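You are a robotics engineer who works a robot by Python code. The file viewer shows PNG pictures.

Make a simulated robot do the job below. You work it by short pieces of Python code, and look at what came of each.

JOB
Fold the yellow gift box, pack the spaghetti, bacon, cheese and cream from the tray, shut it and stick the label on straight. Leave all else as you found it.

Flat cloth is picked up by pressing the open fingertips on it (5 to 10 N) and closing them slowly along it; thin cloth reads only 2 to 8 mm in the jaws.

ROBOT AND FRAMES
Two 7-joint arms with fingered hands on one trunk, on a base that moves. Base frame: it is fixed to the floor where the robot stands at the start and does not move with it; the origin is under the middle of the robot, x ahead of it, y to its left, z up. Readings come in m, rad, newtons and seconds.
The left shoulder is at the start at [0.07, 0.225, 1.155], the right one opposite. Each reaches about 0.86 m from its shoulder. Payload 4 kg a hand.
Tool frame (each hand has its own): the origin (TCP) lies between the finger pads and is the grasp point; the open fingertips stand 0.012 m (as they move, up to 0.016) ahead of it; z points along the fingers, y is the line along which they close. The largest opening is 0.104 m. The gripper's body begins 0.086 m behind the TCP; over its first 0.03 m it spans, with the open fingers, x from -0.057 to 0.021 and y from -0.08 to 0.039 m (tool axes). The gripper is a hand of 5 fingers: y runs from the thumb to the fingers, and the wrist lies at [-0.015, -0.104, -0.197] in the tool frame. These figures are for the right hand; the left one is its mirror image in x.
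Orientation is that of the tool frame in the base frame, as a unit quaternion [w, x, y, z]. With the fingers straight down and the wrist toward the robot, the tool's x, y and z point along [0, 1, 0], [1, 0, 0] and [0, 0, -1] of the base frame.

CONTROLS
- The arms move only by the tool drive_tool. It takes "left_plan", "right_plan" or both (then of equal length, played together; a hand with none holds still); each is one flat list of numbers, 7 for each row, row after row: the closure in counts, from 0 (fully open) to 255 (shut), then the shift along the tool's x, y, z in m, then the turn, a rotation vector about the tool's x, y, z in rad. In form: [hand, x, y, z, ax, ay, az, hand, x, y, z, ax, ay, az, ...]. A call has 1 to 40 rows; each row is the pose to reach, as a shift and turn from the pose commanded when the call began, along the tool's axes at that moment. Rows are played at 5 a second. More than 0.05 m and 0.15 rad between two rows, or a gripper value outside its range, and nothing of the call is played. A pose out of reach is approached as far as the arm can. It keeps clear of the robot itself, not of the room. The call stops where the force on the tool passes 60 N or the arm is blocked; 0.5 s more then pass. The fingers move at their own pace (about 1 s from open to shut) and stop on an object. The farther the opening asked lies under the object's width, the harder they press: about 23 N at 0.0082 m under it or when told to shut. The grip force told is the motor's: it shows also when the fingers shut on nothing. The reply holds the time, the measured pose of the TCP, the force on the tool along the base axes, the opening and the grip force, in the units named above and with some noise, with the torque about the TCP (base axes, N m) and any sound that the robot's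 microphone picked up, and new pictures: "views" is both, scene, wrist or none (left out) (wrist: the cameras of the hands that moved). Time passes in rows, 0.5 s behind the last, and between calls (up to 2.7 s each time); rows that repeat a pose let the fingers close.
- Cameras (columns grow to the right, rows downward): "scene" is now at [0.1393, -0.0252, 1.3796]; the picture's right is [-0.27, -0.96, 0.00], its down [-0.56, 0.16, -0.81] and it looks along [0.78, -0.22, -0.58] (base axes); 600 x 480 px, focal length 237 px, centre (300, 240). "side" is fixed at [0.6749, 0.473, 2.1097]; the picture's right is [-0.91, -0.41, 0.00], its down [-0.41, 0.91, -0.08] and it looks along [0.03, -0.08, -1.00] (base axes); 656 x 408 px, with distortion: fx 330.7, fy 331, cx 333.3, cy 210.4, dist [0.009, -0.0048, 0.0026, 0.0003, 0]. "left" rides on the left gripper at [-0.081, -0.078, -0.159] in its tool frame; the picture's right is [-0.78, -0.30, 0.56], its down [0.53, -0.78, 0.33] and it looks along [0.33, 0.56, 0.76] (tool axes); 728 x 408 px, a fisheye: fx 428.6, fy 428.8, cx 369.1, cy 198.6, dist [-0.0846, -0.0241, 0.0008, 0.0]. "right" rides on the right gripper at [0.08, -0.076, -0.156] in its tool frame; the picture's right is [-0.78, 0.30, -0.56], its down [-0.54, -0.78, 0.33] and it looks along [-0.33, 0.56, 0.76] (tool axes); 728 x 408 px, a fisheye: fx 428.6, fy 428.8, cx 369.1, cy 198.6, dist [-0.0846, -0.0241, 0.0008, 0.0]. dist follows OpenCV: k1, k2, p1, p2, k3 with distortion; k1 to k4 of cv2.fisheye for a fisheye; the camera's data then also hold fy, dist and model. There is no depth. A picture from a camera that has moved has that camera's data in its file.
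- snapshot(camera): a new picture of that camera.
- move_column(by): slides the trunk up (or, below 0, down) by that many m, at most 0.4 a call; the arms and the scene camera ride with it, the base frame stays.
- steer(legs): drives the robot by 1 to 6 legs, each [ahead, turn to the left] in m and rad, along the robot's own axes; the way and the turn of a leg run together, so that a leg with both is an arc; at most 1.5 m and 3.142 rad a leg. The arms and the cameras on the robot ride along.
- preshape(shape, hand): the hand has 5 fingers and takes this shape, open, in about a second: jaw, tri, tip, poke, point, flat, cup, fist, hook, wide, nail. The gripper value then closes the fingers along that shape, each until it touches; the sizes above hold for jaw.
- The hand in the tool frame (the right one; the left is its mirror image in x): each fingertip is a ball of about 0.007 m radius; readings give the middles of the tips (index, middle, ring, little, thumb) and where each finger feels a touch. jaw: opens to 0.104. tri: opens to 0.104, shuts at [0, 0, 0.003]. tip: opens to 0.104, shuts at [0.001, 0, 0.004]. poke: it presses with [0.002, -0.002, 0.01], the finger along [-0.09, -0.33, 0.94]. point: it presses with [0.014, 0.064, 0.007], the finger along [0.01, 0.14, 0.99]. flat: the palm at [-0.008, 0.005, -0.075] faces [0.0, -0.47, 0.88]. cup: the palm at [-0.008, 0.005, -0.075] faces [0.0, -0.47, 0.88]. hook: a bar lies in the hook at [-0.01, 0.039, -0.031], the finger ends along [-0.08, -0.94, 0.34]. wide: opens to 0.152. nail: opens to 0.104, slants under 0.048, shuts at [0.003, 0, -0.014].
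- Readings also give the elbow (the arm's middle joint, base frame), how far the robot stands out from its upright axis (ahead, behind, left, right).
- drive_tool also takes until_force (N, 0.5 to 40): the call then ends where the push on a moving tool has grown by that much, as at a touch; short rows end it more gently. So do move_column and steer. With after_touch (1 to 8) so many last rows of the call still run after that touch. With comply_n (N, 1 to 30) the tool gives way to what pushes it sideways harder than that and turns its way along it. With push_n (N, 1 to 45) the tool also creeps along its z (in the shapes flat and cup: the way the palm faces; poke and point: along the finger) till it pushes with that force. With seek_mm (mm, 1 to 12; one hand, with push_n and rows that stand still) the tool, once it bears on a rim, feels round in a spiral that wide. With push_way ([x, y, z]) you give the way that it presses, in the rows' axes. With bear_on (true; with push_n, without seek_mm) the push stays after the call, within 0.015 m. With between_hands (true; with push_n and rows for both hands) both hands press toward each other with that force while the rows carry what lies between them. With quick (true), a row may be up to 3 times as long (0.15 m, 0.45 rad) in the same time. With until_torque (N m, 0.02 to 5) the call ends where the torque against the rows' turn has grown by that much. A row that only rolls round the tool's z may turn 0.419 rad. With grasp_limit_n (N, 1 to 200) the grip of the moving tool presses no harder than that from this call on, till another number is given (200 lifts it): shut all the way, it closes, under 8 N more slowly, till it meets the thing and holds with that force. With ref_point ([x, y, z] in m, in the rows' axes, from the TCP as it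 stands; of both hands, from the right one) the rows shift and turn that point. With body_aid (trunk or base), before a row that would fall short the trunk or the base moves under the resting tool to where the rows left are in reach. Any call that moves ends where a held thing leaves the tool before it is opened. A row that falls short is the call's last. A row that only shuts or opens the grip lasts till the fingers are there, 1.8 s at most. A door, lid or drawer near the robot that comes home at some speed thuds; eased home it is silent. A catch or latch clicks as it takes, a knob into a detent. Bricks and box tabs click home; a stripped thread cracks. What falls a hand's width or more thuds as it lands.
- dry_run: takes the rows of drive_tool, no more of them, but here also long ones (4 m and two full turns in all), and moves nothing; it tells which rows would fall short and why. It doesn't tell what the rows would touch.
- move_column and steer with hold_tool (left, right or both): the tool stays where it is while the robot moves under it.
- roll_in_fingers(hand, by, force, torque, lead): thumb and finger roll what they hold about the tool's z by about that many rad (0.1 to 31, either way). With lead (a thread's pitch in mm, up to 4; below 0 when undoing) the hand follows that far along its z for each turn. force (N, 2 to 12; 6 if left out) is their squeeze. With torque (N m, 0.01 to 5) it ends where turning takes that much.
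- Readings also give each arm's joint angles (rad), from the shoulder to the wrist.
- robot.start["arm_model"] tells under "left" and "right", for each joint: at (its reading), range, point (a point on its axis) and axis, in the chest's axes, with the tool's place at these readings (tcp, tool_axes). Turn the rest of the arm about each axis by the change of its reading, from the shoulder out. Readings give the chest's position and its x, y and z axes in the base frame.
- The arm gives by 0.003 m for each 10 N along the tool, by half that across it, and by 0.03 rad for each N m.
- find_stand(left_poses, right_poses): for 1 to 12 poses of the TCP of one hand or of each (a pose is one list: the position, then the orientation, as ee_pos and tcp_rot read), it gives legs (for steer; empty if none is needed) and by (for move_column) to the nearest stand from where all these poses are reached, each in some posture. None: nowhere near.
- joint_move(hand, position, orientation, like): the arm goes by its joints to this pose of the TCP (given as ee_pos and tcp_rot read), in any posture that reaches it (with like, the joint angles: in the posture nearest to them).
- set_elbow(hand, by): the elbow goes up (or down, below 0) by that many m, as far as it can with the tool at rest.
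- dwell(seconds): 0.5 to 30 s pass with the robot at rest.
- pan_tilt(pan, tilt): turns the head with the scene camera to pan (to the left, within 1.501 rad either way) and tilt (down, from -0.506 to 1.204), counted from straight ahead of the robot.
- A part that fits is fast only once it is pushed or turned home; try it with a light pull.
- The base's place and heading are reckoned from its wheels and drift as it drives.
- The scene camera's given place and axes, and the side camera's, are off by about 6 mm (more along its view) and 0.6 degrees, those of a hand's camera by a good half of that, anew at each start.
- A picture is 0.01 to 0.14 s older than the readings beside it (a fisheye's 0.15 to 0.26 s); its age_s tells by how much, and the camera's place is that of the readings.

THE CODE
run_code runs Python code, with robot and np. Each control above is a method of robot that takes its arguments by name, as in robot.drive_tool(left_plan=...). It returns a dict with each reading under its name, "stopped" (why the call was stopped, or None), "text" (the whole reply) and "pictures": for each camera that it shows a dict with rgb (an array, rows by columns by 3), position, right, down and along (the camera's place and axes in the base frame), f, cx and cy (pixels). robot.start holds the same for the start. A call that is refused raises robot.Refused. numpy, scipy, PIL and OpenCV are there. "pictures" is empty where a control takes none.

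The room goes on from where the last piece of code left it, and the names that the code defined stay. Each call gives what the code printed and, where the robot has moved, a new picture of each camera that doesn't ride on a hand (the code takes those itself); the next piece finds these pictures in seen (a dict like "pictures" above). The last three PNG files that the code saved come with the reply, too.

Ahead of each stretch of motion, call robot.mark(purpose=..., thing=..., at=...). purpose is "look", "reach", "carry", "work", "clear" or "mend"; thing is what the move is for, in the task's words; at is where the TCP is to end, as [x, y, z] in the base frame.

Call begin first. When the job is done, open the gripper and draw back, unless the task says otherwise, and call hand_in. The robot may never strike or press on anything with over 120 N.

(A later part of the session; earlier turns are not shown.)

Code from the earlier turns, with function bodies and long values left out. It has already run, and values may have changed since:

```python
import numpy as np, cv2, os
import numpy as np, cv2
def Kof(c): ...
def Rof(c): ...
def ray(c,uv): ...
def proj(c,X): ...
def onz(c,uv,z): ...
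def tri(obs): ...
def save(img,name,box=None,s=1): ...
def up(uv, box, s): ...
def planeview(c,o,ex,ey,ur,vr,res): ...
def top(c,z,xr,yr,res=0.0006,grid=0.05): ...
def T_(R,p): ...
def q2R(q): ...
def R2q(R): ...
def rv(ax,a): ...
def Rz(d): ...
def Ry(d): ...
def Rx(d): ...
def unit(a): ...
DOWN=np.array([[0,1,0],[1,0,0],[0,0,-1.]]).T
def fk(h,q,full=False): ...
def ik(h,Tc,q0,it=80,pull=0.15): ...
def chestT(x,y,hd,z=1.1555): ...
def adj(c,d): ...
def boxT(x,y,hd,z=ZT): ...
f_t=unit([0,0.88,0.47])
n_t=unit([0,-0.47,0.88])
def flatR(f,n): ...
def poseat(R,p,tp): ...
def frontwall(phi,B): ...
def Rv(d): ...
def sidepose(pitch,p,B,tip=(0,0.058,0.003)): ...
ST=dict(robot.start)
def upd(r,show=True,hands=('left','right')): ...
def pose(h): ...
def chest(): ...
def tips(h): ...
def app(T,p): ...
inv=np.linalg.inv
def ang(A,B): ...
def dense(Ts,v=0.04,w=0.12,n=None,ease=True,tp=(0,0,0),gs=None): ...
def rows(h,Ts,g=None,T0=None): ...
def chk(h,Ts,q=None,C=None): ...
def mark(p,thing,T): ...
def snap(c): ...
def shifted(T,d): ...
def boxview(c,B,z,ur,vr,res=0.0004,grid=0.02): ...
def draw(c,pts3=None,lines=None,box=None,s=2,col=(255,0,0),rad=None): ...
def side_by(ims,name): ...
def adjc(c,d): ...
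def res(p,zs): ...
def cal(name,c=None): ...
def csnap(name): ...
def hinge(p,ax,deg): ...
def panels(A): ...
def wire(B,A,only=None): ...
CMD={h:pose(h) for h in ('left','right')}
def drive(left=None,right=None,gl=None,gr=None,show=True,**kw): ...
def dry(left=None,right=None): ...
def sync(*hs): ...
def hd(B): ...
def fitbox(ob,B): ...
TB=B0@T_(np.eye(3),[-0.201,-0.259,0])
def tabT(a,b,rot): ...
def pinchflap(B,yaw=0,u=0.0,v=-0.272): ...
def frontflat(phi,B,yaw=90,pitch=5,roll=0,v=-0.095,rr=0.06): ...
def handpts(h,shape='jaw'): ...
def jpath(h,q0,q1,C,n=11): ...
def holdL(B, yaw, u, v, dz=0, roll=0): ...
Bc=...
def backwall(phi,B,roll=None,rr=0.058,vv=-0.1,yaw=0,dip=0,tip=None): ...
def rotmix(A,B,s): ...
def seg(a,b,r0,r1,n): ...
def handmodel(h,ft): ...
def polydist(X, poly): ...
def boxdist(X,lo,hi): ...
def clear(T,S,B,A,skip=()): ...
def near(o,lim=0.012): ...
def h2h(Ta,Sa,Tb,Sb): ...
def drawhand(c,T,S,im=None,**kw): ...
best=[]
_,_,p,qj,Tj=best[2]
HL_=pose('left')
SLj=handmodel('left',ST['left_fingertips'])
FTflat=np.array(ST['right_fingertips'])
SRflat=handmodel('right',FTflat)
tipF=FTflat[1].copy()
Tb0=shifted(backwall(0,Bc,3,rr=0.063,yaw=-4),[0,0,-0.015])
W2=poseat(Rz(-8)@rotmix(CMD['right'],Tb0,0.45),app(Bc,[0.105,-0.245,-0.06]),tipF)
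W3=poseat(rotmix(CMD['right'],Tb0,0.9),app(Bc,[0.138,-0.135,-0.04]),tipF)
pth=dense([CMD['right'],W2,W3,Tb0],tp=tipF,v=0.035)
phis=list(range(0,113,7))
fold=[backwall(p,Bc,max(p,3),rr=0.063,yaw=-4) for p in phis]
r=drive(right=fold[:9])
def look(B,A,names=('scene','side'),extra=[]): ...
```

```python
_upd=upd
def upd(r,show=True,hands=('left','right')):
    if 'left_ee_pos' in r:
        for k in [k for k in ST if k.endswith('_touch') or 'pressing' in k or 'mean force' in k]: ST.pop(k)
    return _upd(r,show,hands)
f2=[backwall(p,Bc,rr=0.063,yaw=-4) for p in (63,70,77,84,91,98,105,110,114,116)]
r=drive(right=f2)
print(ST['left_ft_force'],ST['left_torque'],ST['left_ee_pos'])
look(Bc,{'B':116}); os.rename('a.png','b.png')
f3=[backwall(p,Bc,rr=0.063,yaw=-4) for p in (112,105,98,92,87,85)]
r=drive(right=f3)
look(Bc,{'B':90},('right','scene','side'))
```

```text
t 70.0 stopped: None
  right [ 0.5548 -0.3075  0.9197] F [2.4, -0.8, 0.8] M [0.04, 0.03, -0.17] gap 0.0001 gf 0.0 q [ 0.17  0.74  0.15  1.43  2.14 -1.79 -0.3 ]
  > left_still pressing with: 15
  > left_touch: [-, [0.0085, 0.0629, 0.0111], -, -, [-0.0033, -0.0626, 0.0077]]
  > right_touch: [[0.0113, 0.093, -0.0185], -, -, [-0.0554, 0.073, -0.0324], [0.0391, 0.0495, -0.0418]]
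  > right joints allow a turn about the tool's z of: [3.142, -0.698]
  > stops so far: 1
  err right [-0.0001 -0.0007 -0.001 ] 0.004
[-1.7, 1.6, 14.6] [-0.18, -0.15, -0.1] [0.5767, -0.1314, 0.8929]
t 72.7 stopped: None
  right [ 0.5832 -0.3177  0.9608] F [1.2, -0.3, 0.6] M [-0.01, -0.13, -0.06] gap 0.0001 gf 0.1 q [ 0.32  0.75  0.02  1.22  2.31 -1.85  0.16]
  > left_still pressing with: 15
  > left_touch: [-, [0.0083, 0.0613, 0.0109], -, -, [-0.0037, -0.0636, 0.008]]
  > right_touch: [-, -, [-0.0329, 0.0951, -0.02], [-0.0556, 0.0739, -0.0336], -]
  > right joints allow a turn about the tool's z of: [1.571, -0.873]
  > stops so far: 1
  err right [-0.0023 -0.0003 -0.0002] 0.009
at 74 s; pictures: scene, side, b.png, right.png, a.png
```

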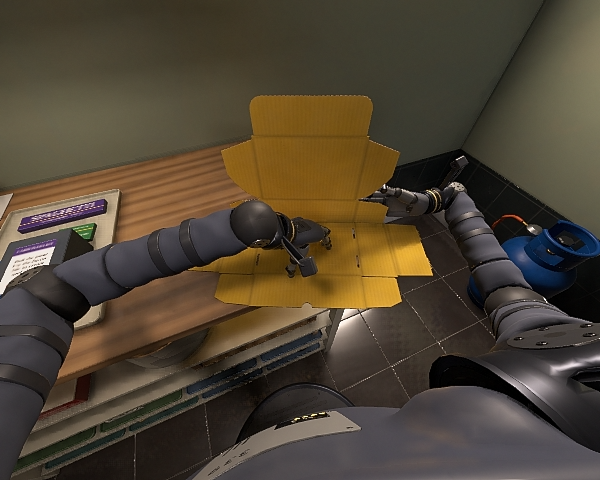

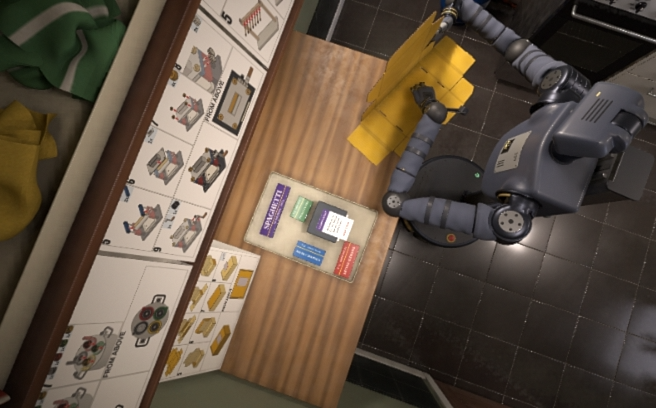

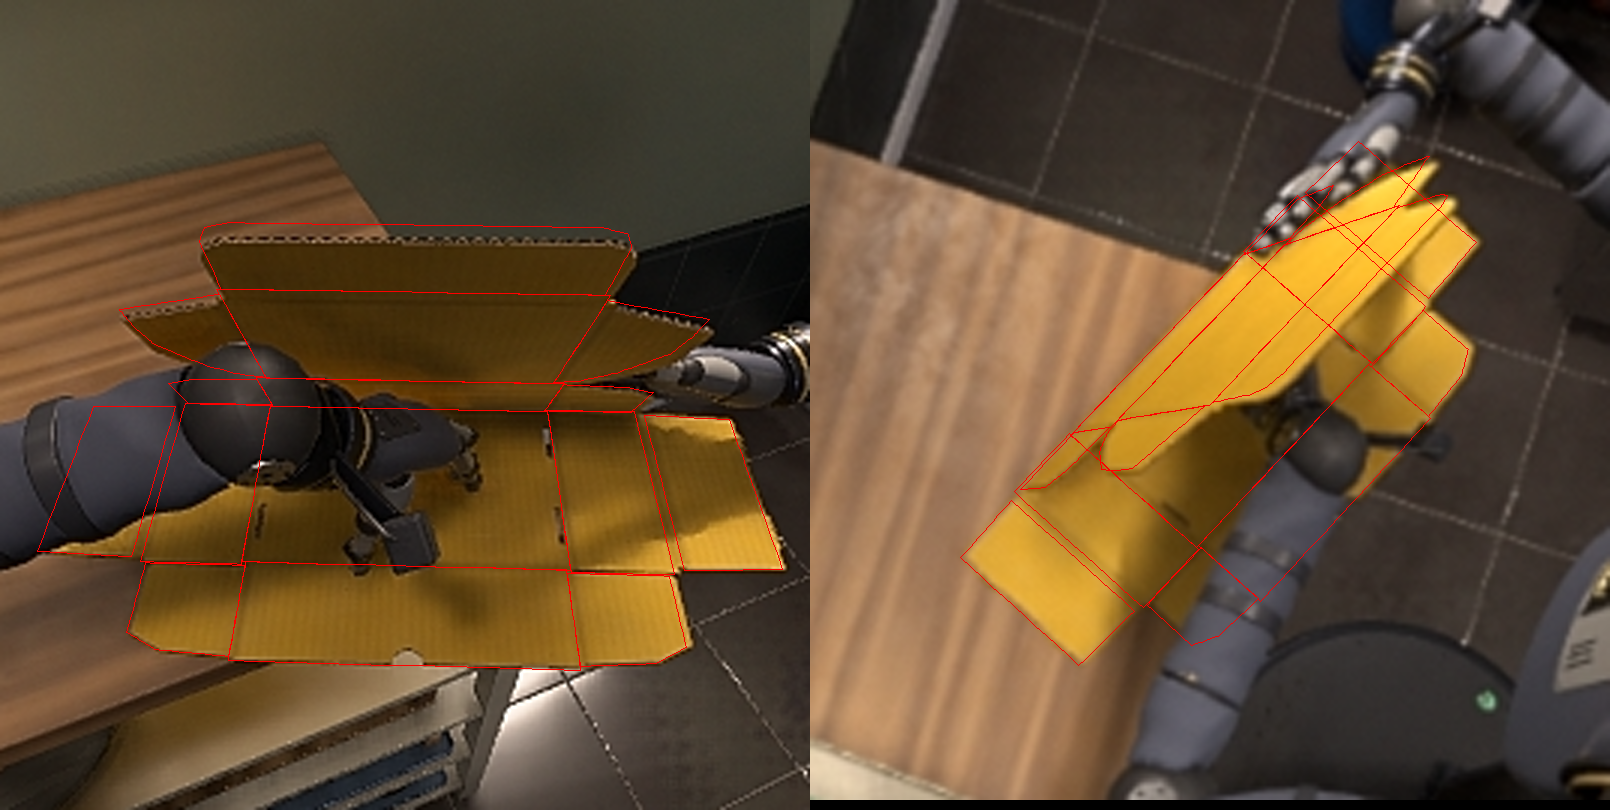

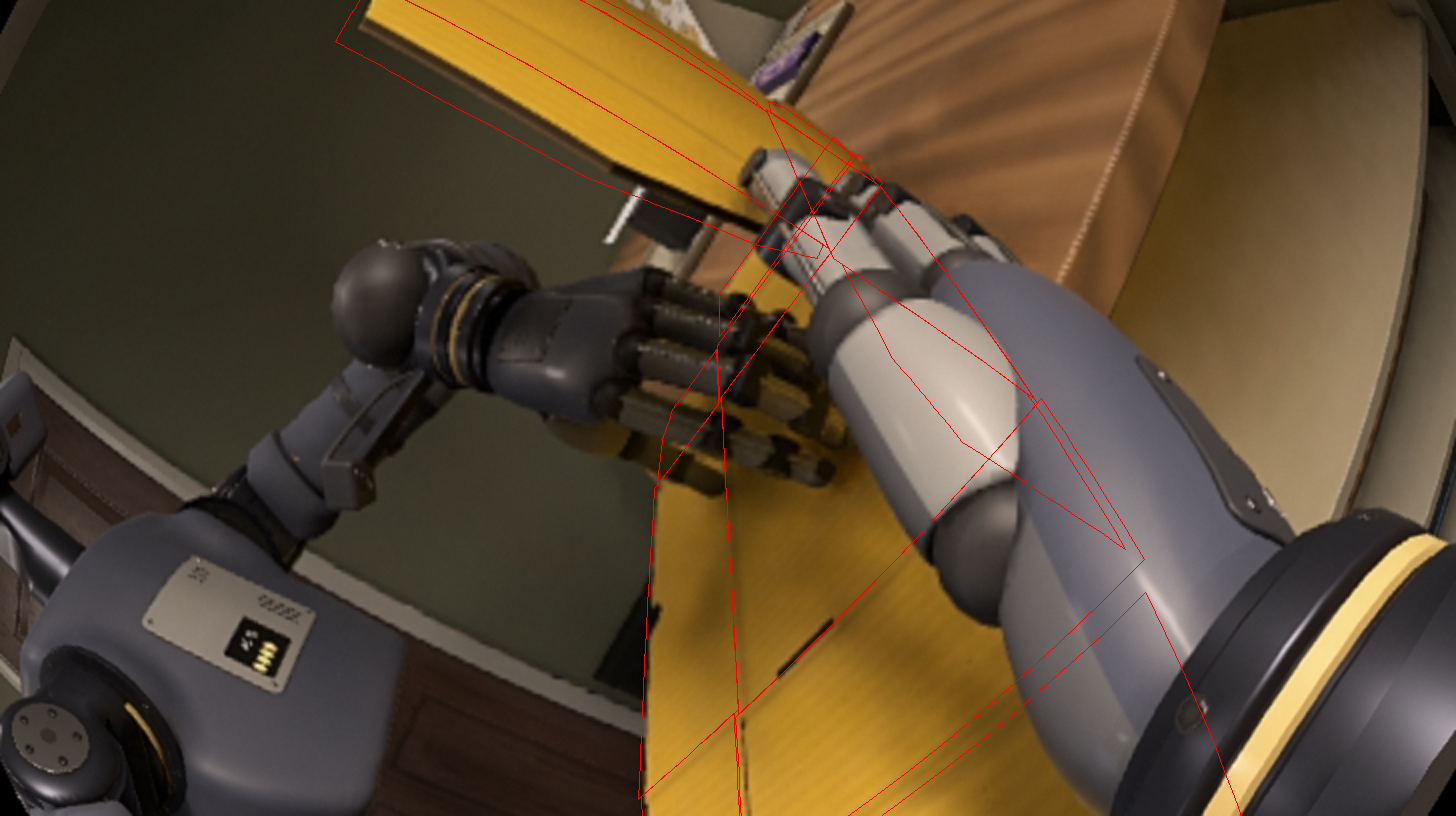

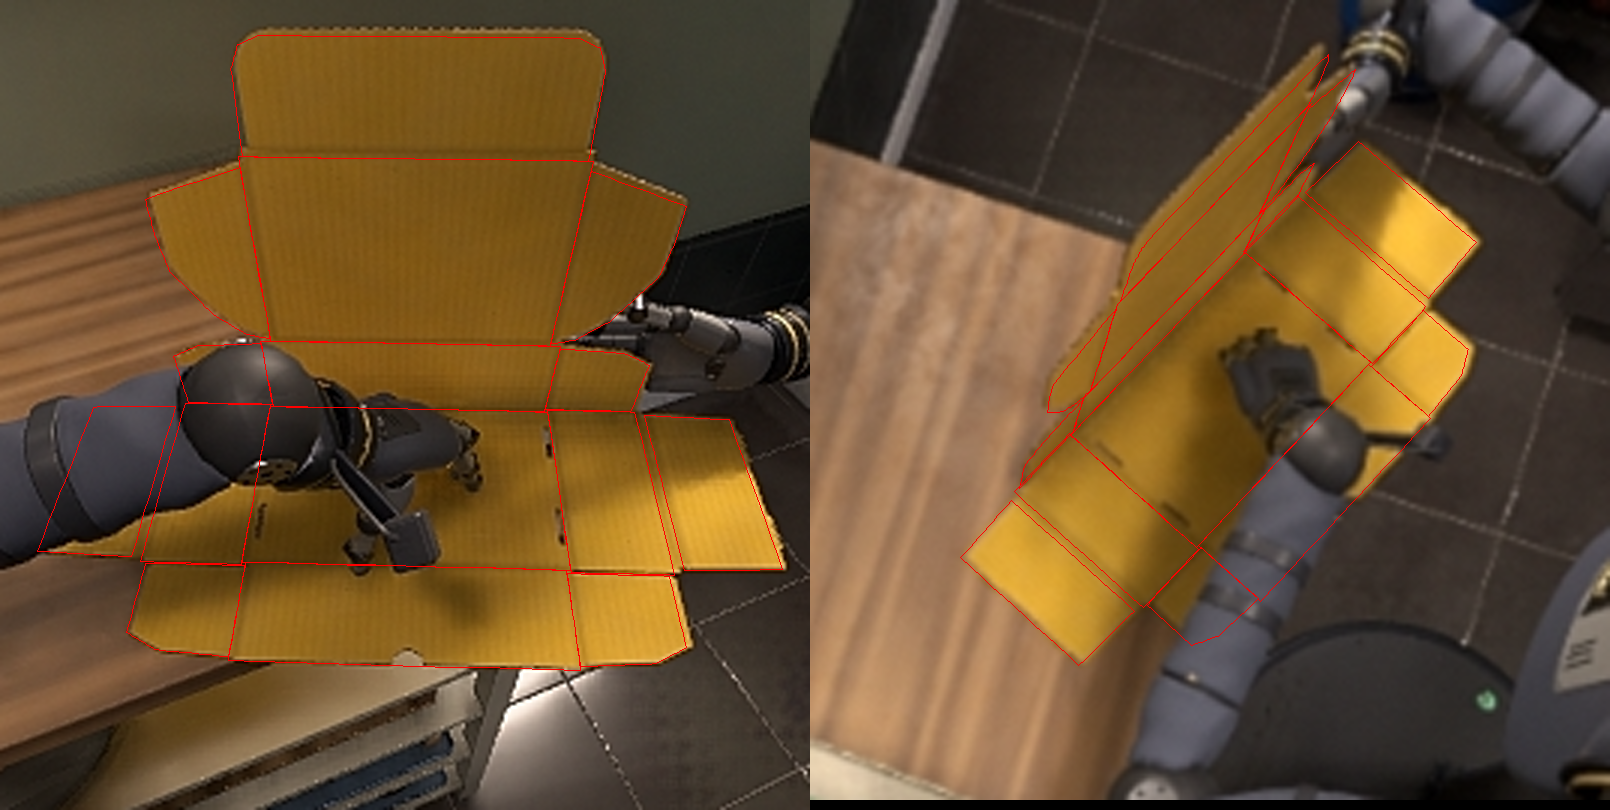

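```python
f4=[backwall(p,Bc,rr=0.063,yaw=-4) for p in (90,98,106,113,119,123,125,125,125)]
mark('work','back wall of the yellow gift box',f4[-1])
r=drive(right=f4)
print(ST['left_ft_force'],ST['left_torque'],ST['left_ee_pos'])
look(Bc,{'B':126}); os.rename('a.png','b.png')
f5=[backwall(p,Bc,rr=0.063,yaw=-4) for p in (121,114,106,98,91,85,81,80)]
r=drive(right=f5)
look(Bc,{'B':90},('right','scene','side'))
```

```text
t 75.9 stopped: None
  right [ 0.5488 -0.307   0.9064] F [3.7, -2.4, -0.5] M [0.02, 0.04, -0.23] gap 0.0001 gf 0.1 q [ 0.12  0.73  0.2   1.48  2.09 -1.78 -0.42]
  > left_mean force: [-1.87, 1.2, 14.21]
  > left_still pressing with: 15
  > left_touch: [-, [0.0093, 0.0615, 0.0118], -, -, [-0.0034, -0.0634, 0.0077]]
  > right_mean force: [3.83, -1.95, 0.59]
  > right_touch: [[0.0121, 0.093, -0.0201], -, [-0.0316, 0.0941, -0.0185], [-0.0542, 0.0735, -0.0328], [0.0402, 0.0507, -0.0423]]
  > right joints allow a turn about the tool's z of: [3.491, -0.873]
  > stops so far: 1
  err right [-0.0015 -0.0018  0.0001] 0.005
[-2.0, 2.2, 14.7] [-0.29, -0.19, -0.08] [0.5768, -0.1317, 0.8929]
t 78.8 stopped: None
  right [ 0.5908 -0.3211  0.9657] F [1.7, -2.2, -0.1] M [-0.08, -0.16, -0.18] gap 0.0001 gf 0.2 q [ 0.33  0.75  0.    1.19  2.35 -1.84  0.23]
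  > left_still pressing with: 15
  > left_touch: [-, [0.0084, 0.0622, 0.0107], -, -, [-0.0043, -0.063, 0.0081]]
  > right_touch: [-, -, -, [-0.0552, 0.0728, -0.0317], -]
  > right joints allow a turn about the tool's z of: [1.396, -0.873]
  > stops so far: 1
  err right [-0.0014 -0.0014  0.    ] 0.004
at 80 s; pictures: scene, side, b.png, right.png, a.png
```

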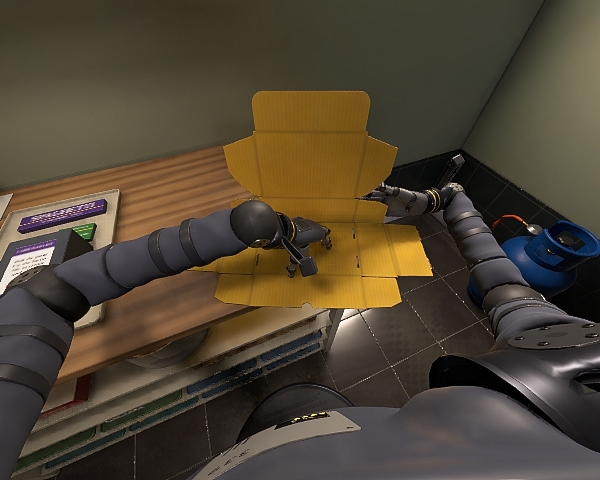

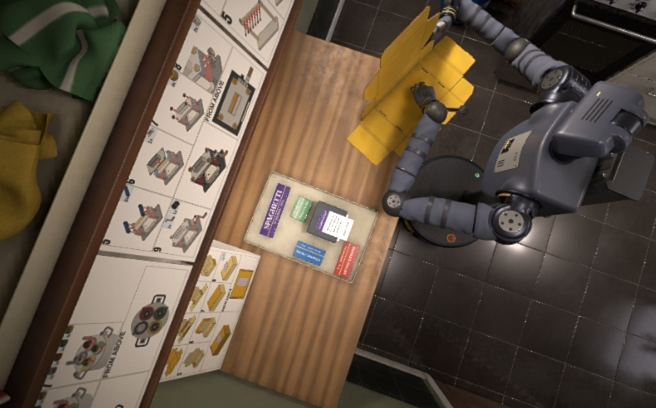

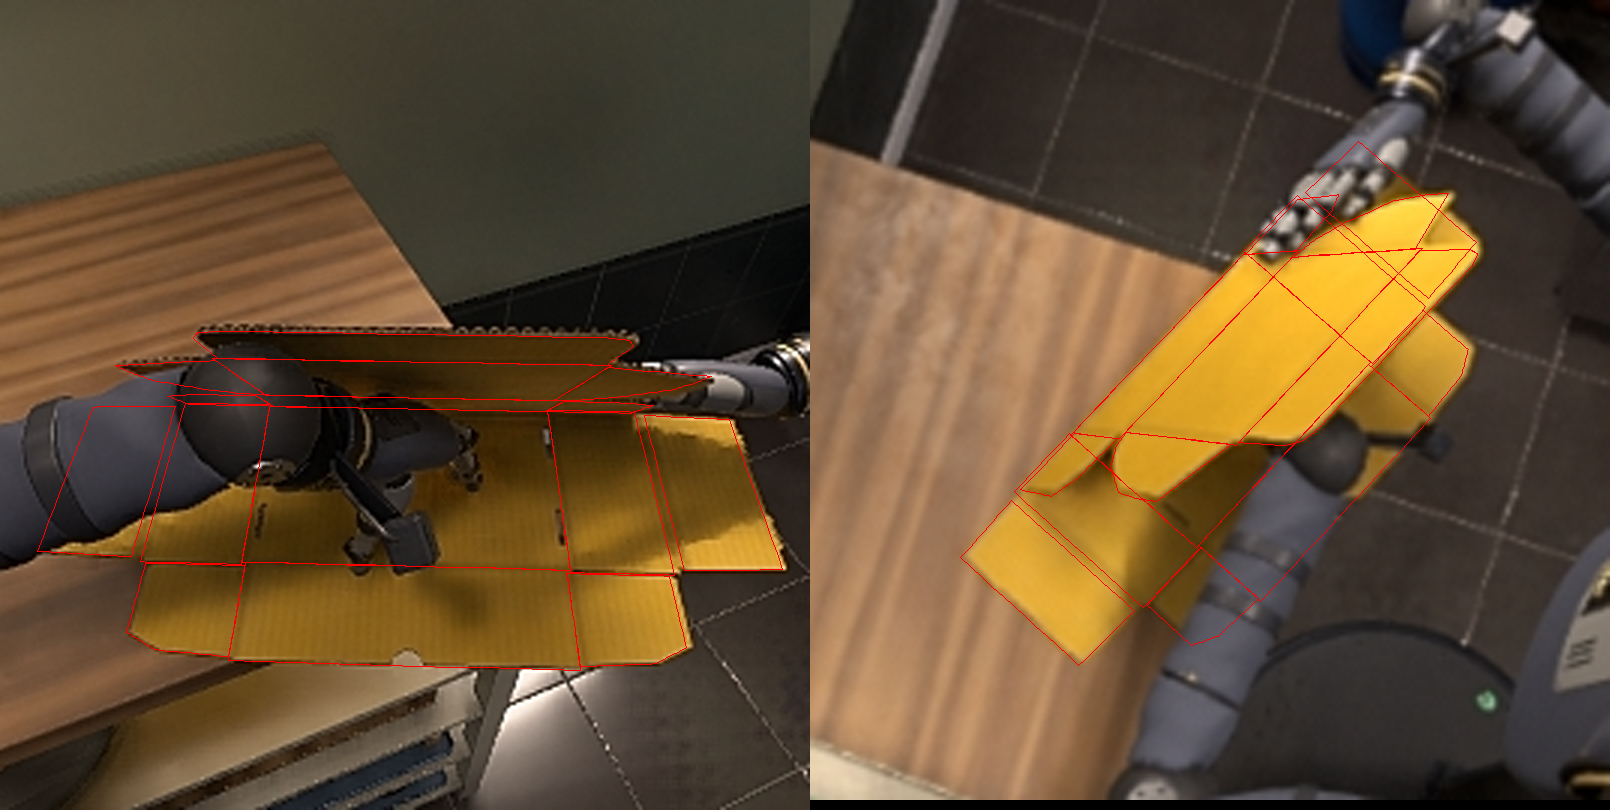

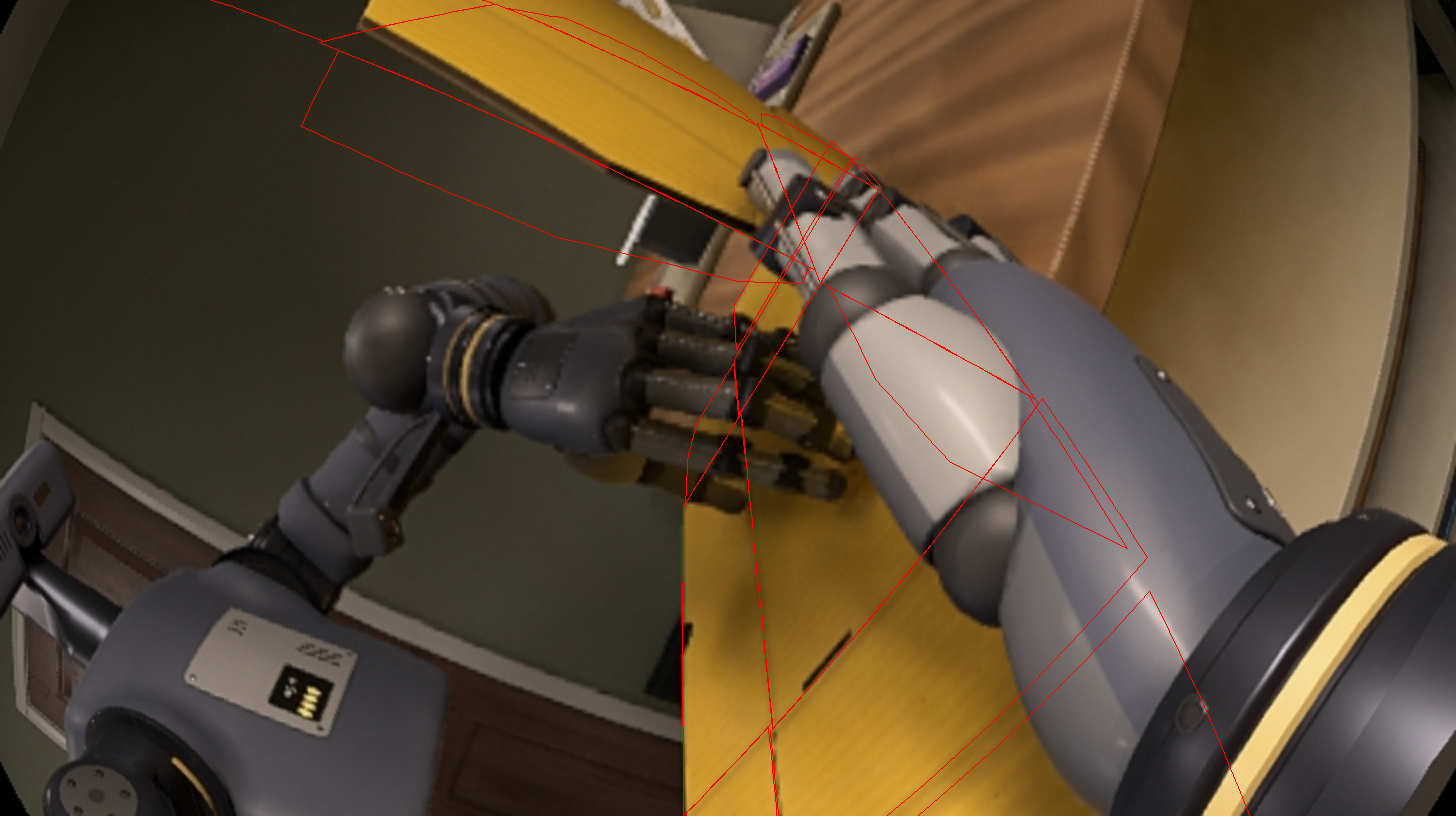

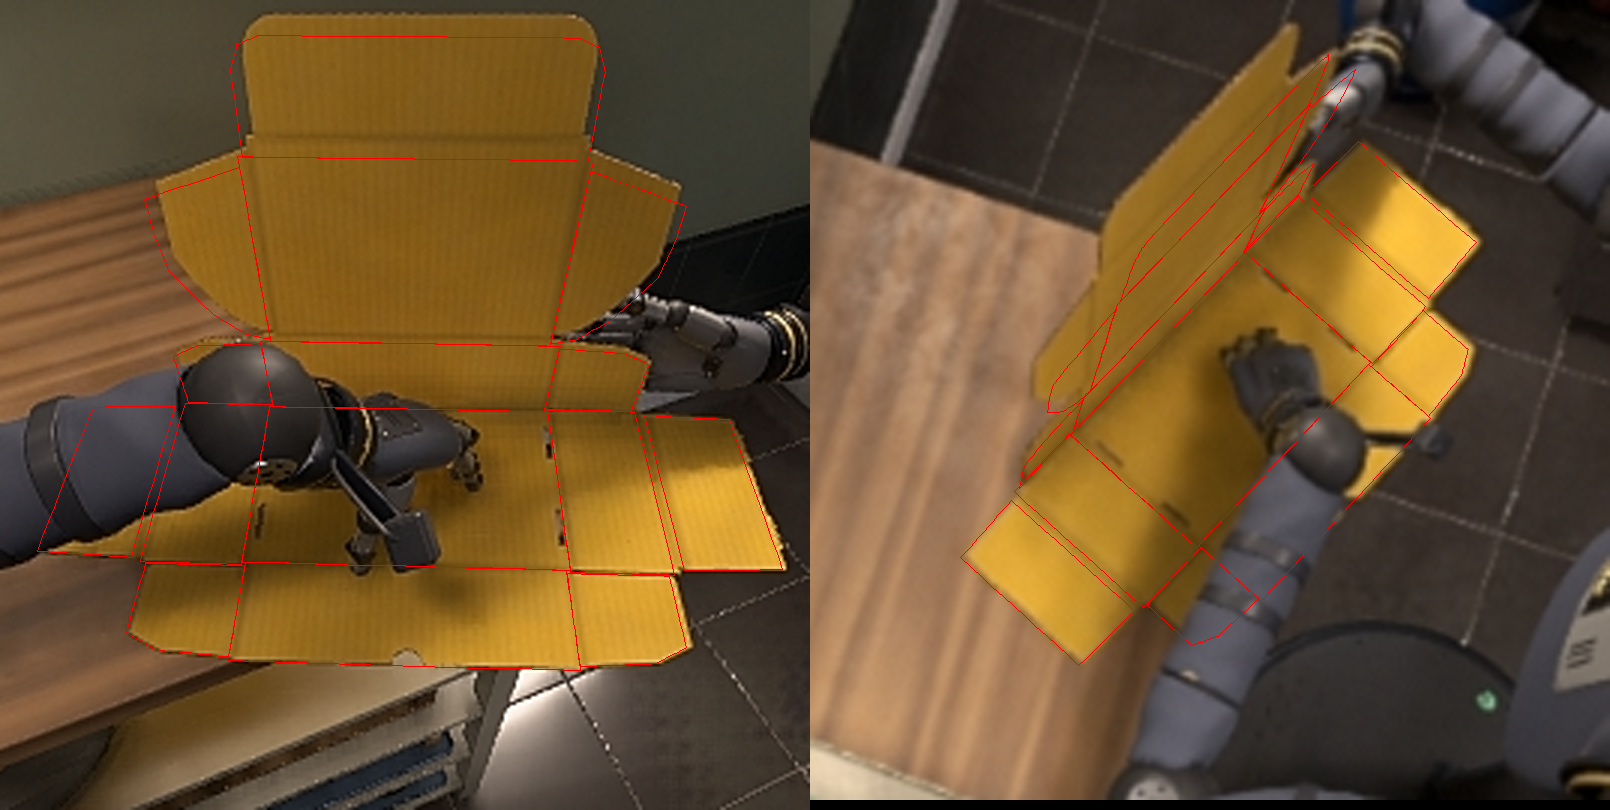

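```python
print(ST['right_fingertips'])
Te=shifted(backwall(72,Bc,rr=0.066,vv=-0.17,yaw=0),Bc[:3,:3]@[0.008,0,0])
pth=dense([CMD['right'],shifted(backwall(74,Bc,rr=0.065,vv=-0.115,yaw=-3),Bc[:3,:3]@[0.006,0,0]),Te],v=0.02,tp=tipF)
rr_=dry(right=pth)
```

```text
[[0.0125, 0.0976, -0.0263], [-0.0111, 0.1063, -0.0199], [-0.0333, 0.0975, -0.0234], [-0.0552, 0.0747, -0.0348], [0.0408, 0.0561, -0.0466]]
dry: every row is in reach
right fingertips at the last pose, as now bent (base frame): [[0.681, -0.351, 0.963], [0.676, -0.339, 0.941], [0.667, -0.346, 0.921], [0.65, -0.367, 0.901], [0.673, -0.398, 0.989]]
at 82 s; pictures: scene, side
```

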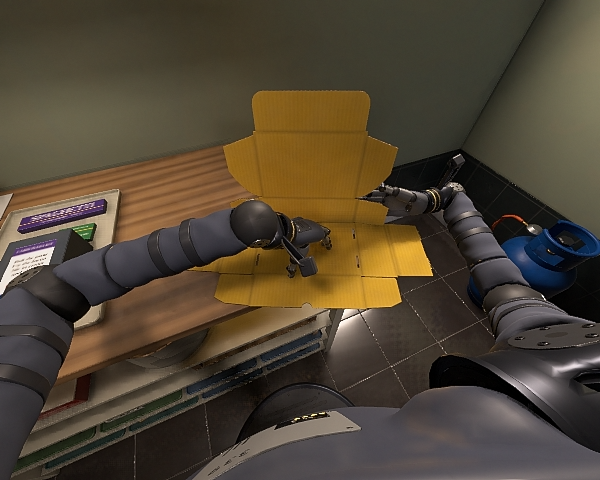

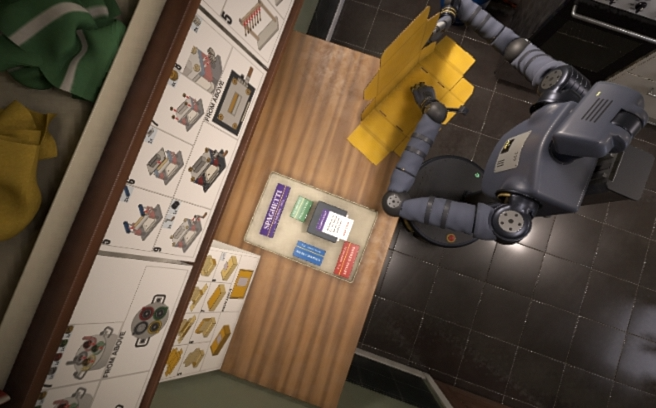

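```python
Te=shifted(backwall(72,Bc,rr=0.065,vv=-0.105,yaw=-2),Bc[:3,:3]@[0.008,0,0])
pth=dense([CMD['right'],Te],n=3,tp=tipF)
mark('clear','back wall of the yellow gift box',Te)
r=drive(right=pth+[Te,Te])
look(Bc,{'B':80},('right','scene','side'))
```

```text
t 83.3 stopped: None
  right [ 0.6088 -0.3334  0.9743] F [-0.5, -0.1, -0.4] M [0.0, 0.0, 0.0] gap 0.0001 gf 0.1 q [ 0.45  0.73 -0.06  1.03  2.37 -1.93  0.33]
  > left_mean force: [-1.68, 0.9, 14.05]
  > left_still pressing with: 15
  > left_touch: [-, [0.0093, 0.0624, 0.0103], -, -, [-0.0037, -0.0619, 0.0081]]
  > right_mean force: [0.04, -0.08, -0.18]
  > right joints allow a turn about the tool's z of: [1.047, -0.873]
  > stops so far: 1
  err right [-0.003   0.0009  0.0015] 0.003
at 84 s; pictures: scene, side, right.png, a.png
```

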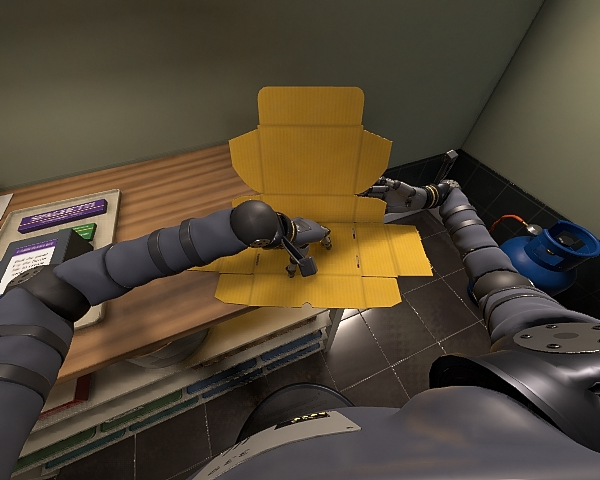

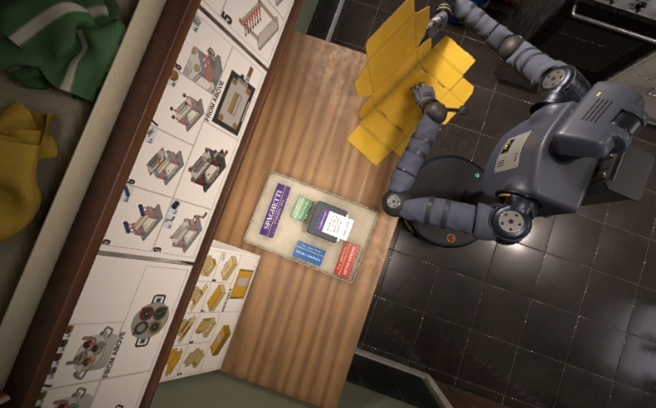

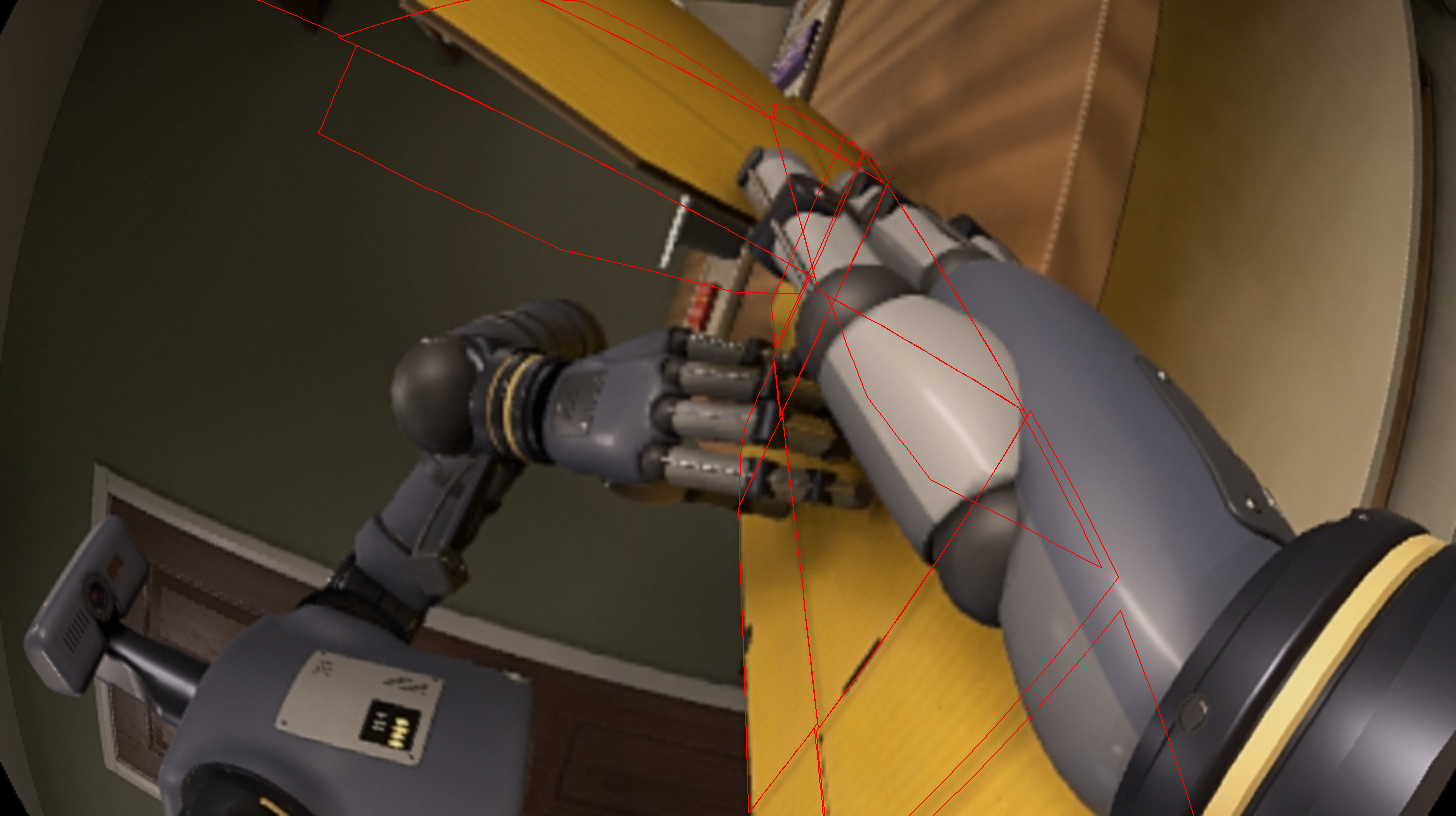

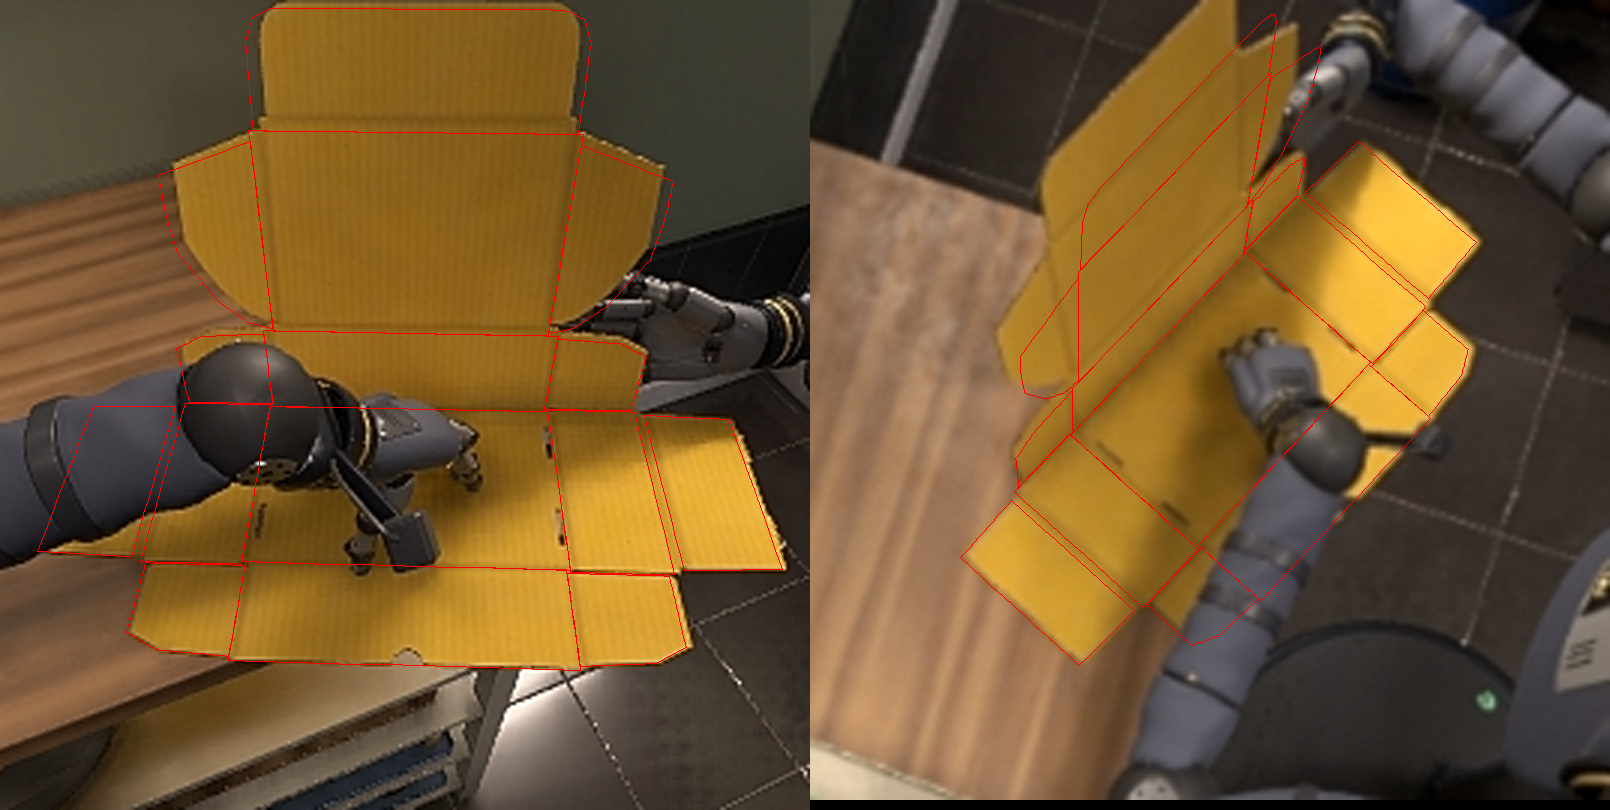

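```python
JAWo=np.array([[0.006,0.059,0.003],[-0.011,0.059,0.004],[-0.028,0.06,0],[-0.043,0.057,-0.019],[0,-0.06,0.002]])
JAWc=np.array([[0.006,0.007,0.004],[-0.011,0.007,0.004],[-0.027,0.008,0],[-0.042,0.01,-0.012],[0,-0.008,0.003]])
def jawft(h,g):
    s=g/255; f=JAWo*(1-s)+JAWc*s; f[:,2]+=0.004*4*s*(1-s)
    return f*([-1,1,1] if h=='left' else 1)
def jawS(h,g): return handmodel(h,jawft(h,g))
def beak(B,yaw,pitch,u,v,dz=0):
    return B@poseat(Rz(yaw)@Ry(-pitch)@DOWN,[u,v,0.003+0.005+dz],[0,-0.008,0.003])
for yaw,pit,u,v in ((-30,40,-0.045,-0.045),(-40,45,-0.045,-0.04),(-30,45,-0.05,-0.04)):
    T=beak(Bc,yaw,pit,u,v); print(yaw,pit,app(inv(TB)@Bc,[u,v,0]).round(3))
    for p in (135,142,147): print('  ',p,near(clear(T,jawS('left',255),Bc,{'B':p},skip=('floor',)),0.03))
    q=chk('left',dense([CMD['left'],T])); print(app(chest(),fk('left',q,True)[1][3]))
for p in (130,136,142):
    T=backwall(p,Bc,rr=0.063,yaw=-4); print(p,near(clear(T,SRflat,Bc,{'B':p})),h2h(T,SRflat,beak(Bc,-35,45,-0.047,-0.04),jawS('left',255)).round(3))
dry(right=[backwall(p,Bc,rr=0.063,yaw=-4) for p in range(78,146,7)])
```

```text
-30 40 [0.039 0.096 0.   ]
   135 table:1(36) F:14(39) lid:15(53)
   142 lid:-5(53) table:1(36) F:14(39)
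   147 lid:-20(53) table:1(36) F:14(39) tuck:19(57) B:28(20)
margins 0.59 0.54 0.49 0.45 0.43 0.42 0.43 0.43 q [ 0.64  0.26 -1.36  2.08 -0.24 -0.89  0.94]
[0.4295 0.2936 0.8985]
-40 45 [0.041 0.1   0.   ]
   135 table:1(36) F:12(39) lid:15(53)
   142 lid:-5(53) table:1(36) F:12(39) B:29(28)
   147 lid:-19(53) table:1(36) F:12(39) B:24(28) tuck:25(57)
margins 0.59 0.55 0.5 0.47 0.45 0.44 0.45 0.46 0.47 q [ 0.57  0.34 -1.26  2.05 -0.08 -0.56  0.74]
[0.4092 0.3202 0.8921]
-30 45 [0.037 0.102 0.   ]
   135 table:1(36) F:10(38) lid:23(22)
   142 table:1(36) lid:5(53) F:10(38)
   147 lid:-11(53) table:1(36) F:10(38) tuck:26(46)
margins 0.59 0.53 0.48 0.44 0.41 0.4 0.4 0.42 0.42 q [ 0.54  0.29 -1.32  2.09 -0.38 -0.78  0.95]
[0.4008 0.3041 0.8815]
130 eBR:-5(27) dR:-2(36) B:0(9) lid:0(0) oR:9(27) floor:11(27) 0.081
136 eBR:-5(27) dR:-2(36) B:0(9) lid:0(0) oR:7(27) floor:10(27) 0.076
142 eBR:-5(27) dR:-2(36) B:0(9) lid:0(0) oR:6(27) floor:8(27) 0.072
dry: every row is in reach
right fingertips at the last pose, as now bent (base frame): [[0.603, -0.251, 0.944], [0.623, -0.247, 0.929], [0.635, -0.261, 0.915], [0.643, -0.291, 0.899], [0.565, -0.287, 0.958]]
at 86 s; pictures: scene, side
```

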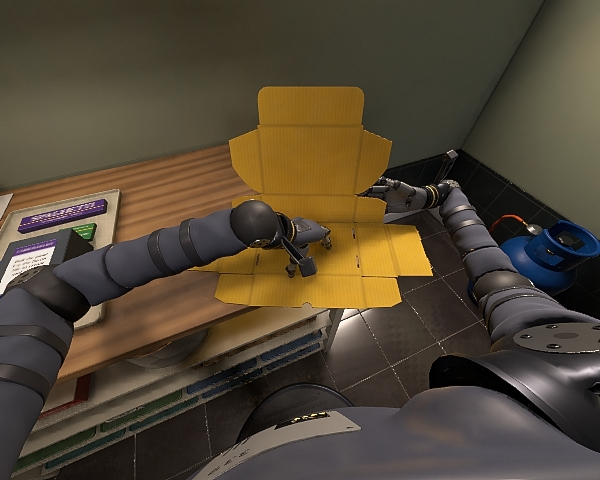

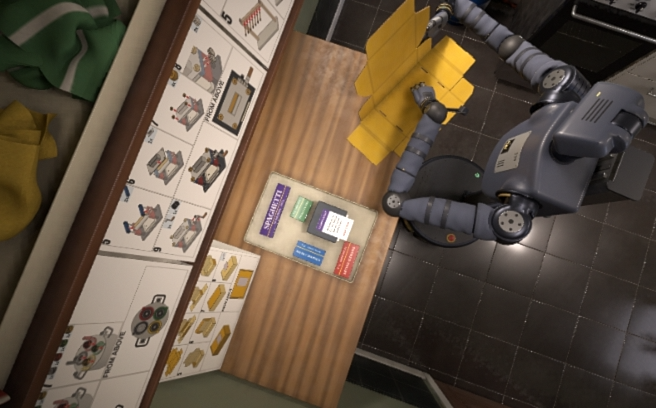

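```python
def press(h,N,n=4,g=None,show=True):
    way=CMD[h][:3,:3].T@[0,0,-1.]
    kw={h:[CMD[h]]*n,('gl' if h=='left' else 'gr'):g}
    r=drive(**kw,push_n=N,push_way=[float(x) for x in way],bear_on=True,show=show); return r
TBk=beak(Bc,-33,45,-0.052,-0.04)
sync('left'); T0=CMD['left']
mid=poseat(rotmix(T0,TBk,0.5),app(Bc,[-0.055,-0.025,0.038]),[0,0,0.003])
pth,g=dense([T0,shifted(T0,[0,0,0.02]),mid,shifted(TBk,[0,0,0.013])],v=0.02,w=0.11,gs=[0,60,225,255])
for T,gg in zip(pth,g): print(int(gg),near(clear(T,jawS('left',gg),Bc,{'B':74}),0.015))
mark('reach','floor of the yellow gift box',TBk)
r=drive(left=pth,gl=g); print(ST['left_elbow']); sync('left')
print(app(inv(Bc),tips('left')))
r=press('left',18,5)
print(app(inv(Bc),tips('left')),ST['left_elbow'])
look(Bc,{'B':74})
```

```text
23 F:7(36) floor:7(36) table:11(36)
66 
107 floor:15(36)
147 
188 
225 
232 
240 
247 floor:14(36)
252 floor:12(36)
255 floor:10(36) table:14(36)
t 88.9 stopped: None
  left [ 0.5602 -0.1641  0.8996] F [-0.1, 0.4, 0.3] M [0.0, -0.04, 0.0] gap 0.0 gf 22.7 q [ 0.61  0.33 -1.36  2.11 -0.31 -0.77  0.96]
  > left joints allow a turn about the tool's z of: [2.443, -1.047]
  > stops so far: 1
  err left [-0.0004  0.0003 -0.0097] 0.015
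[0.4208, 0.3128, 0.8948]
[[-0.0465 -0.0498  0.0186]
 [-0.039  -0.0355  0.0203]
 [-0.0313 -0.0198  0.0226]
 [-0.03   -0.0041  0.0317]
 [-0.0497 -0.0403  0.0144]]
t 90.4 stopped: None
  left [ 0.5595 -0.163   0.8889] F [-0.2, 2.6, 17.4] M [-0.02, -0.12, 0.01] gap 0.0 gf 5.0 q [ 0.56  0.33 -1.35  2.08 -0.38 -0.71  0.98]
  > left_mean force: [-0.22, 1.85, 8.62]
  > left_still pressing with: 18
  > left_touch: [-, -, [0.0302, 0.0004, 0.0083], -, [0.0002, 0.0019, 0.0045]]
  > right_mean force: [0.25, -0.22, -0.15]
  > left joints allow a turn about the tool's z of: [2.443, -1.047]
  > stops so far: 1
[[-0.049  -0.0506  0.0086]
 [-0.0378 -0.0362  0.0112]
 [-0.0343 -0.0195  0.0099]
 [-0.0335 -0.0005  0.0187]
 [-0.0489 -0.0402  0.0117]] [0.4078, 0.3148, 0.8884]
at 90 s; pictures: scene, side, a.png
```

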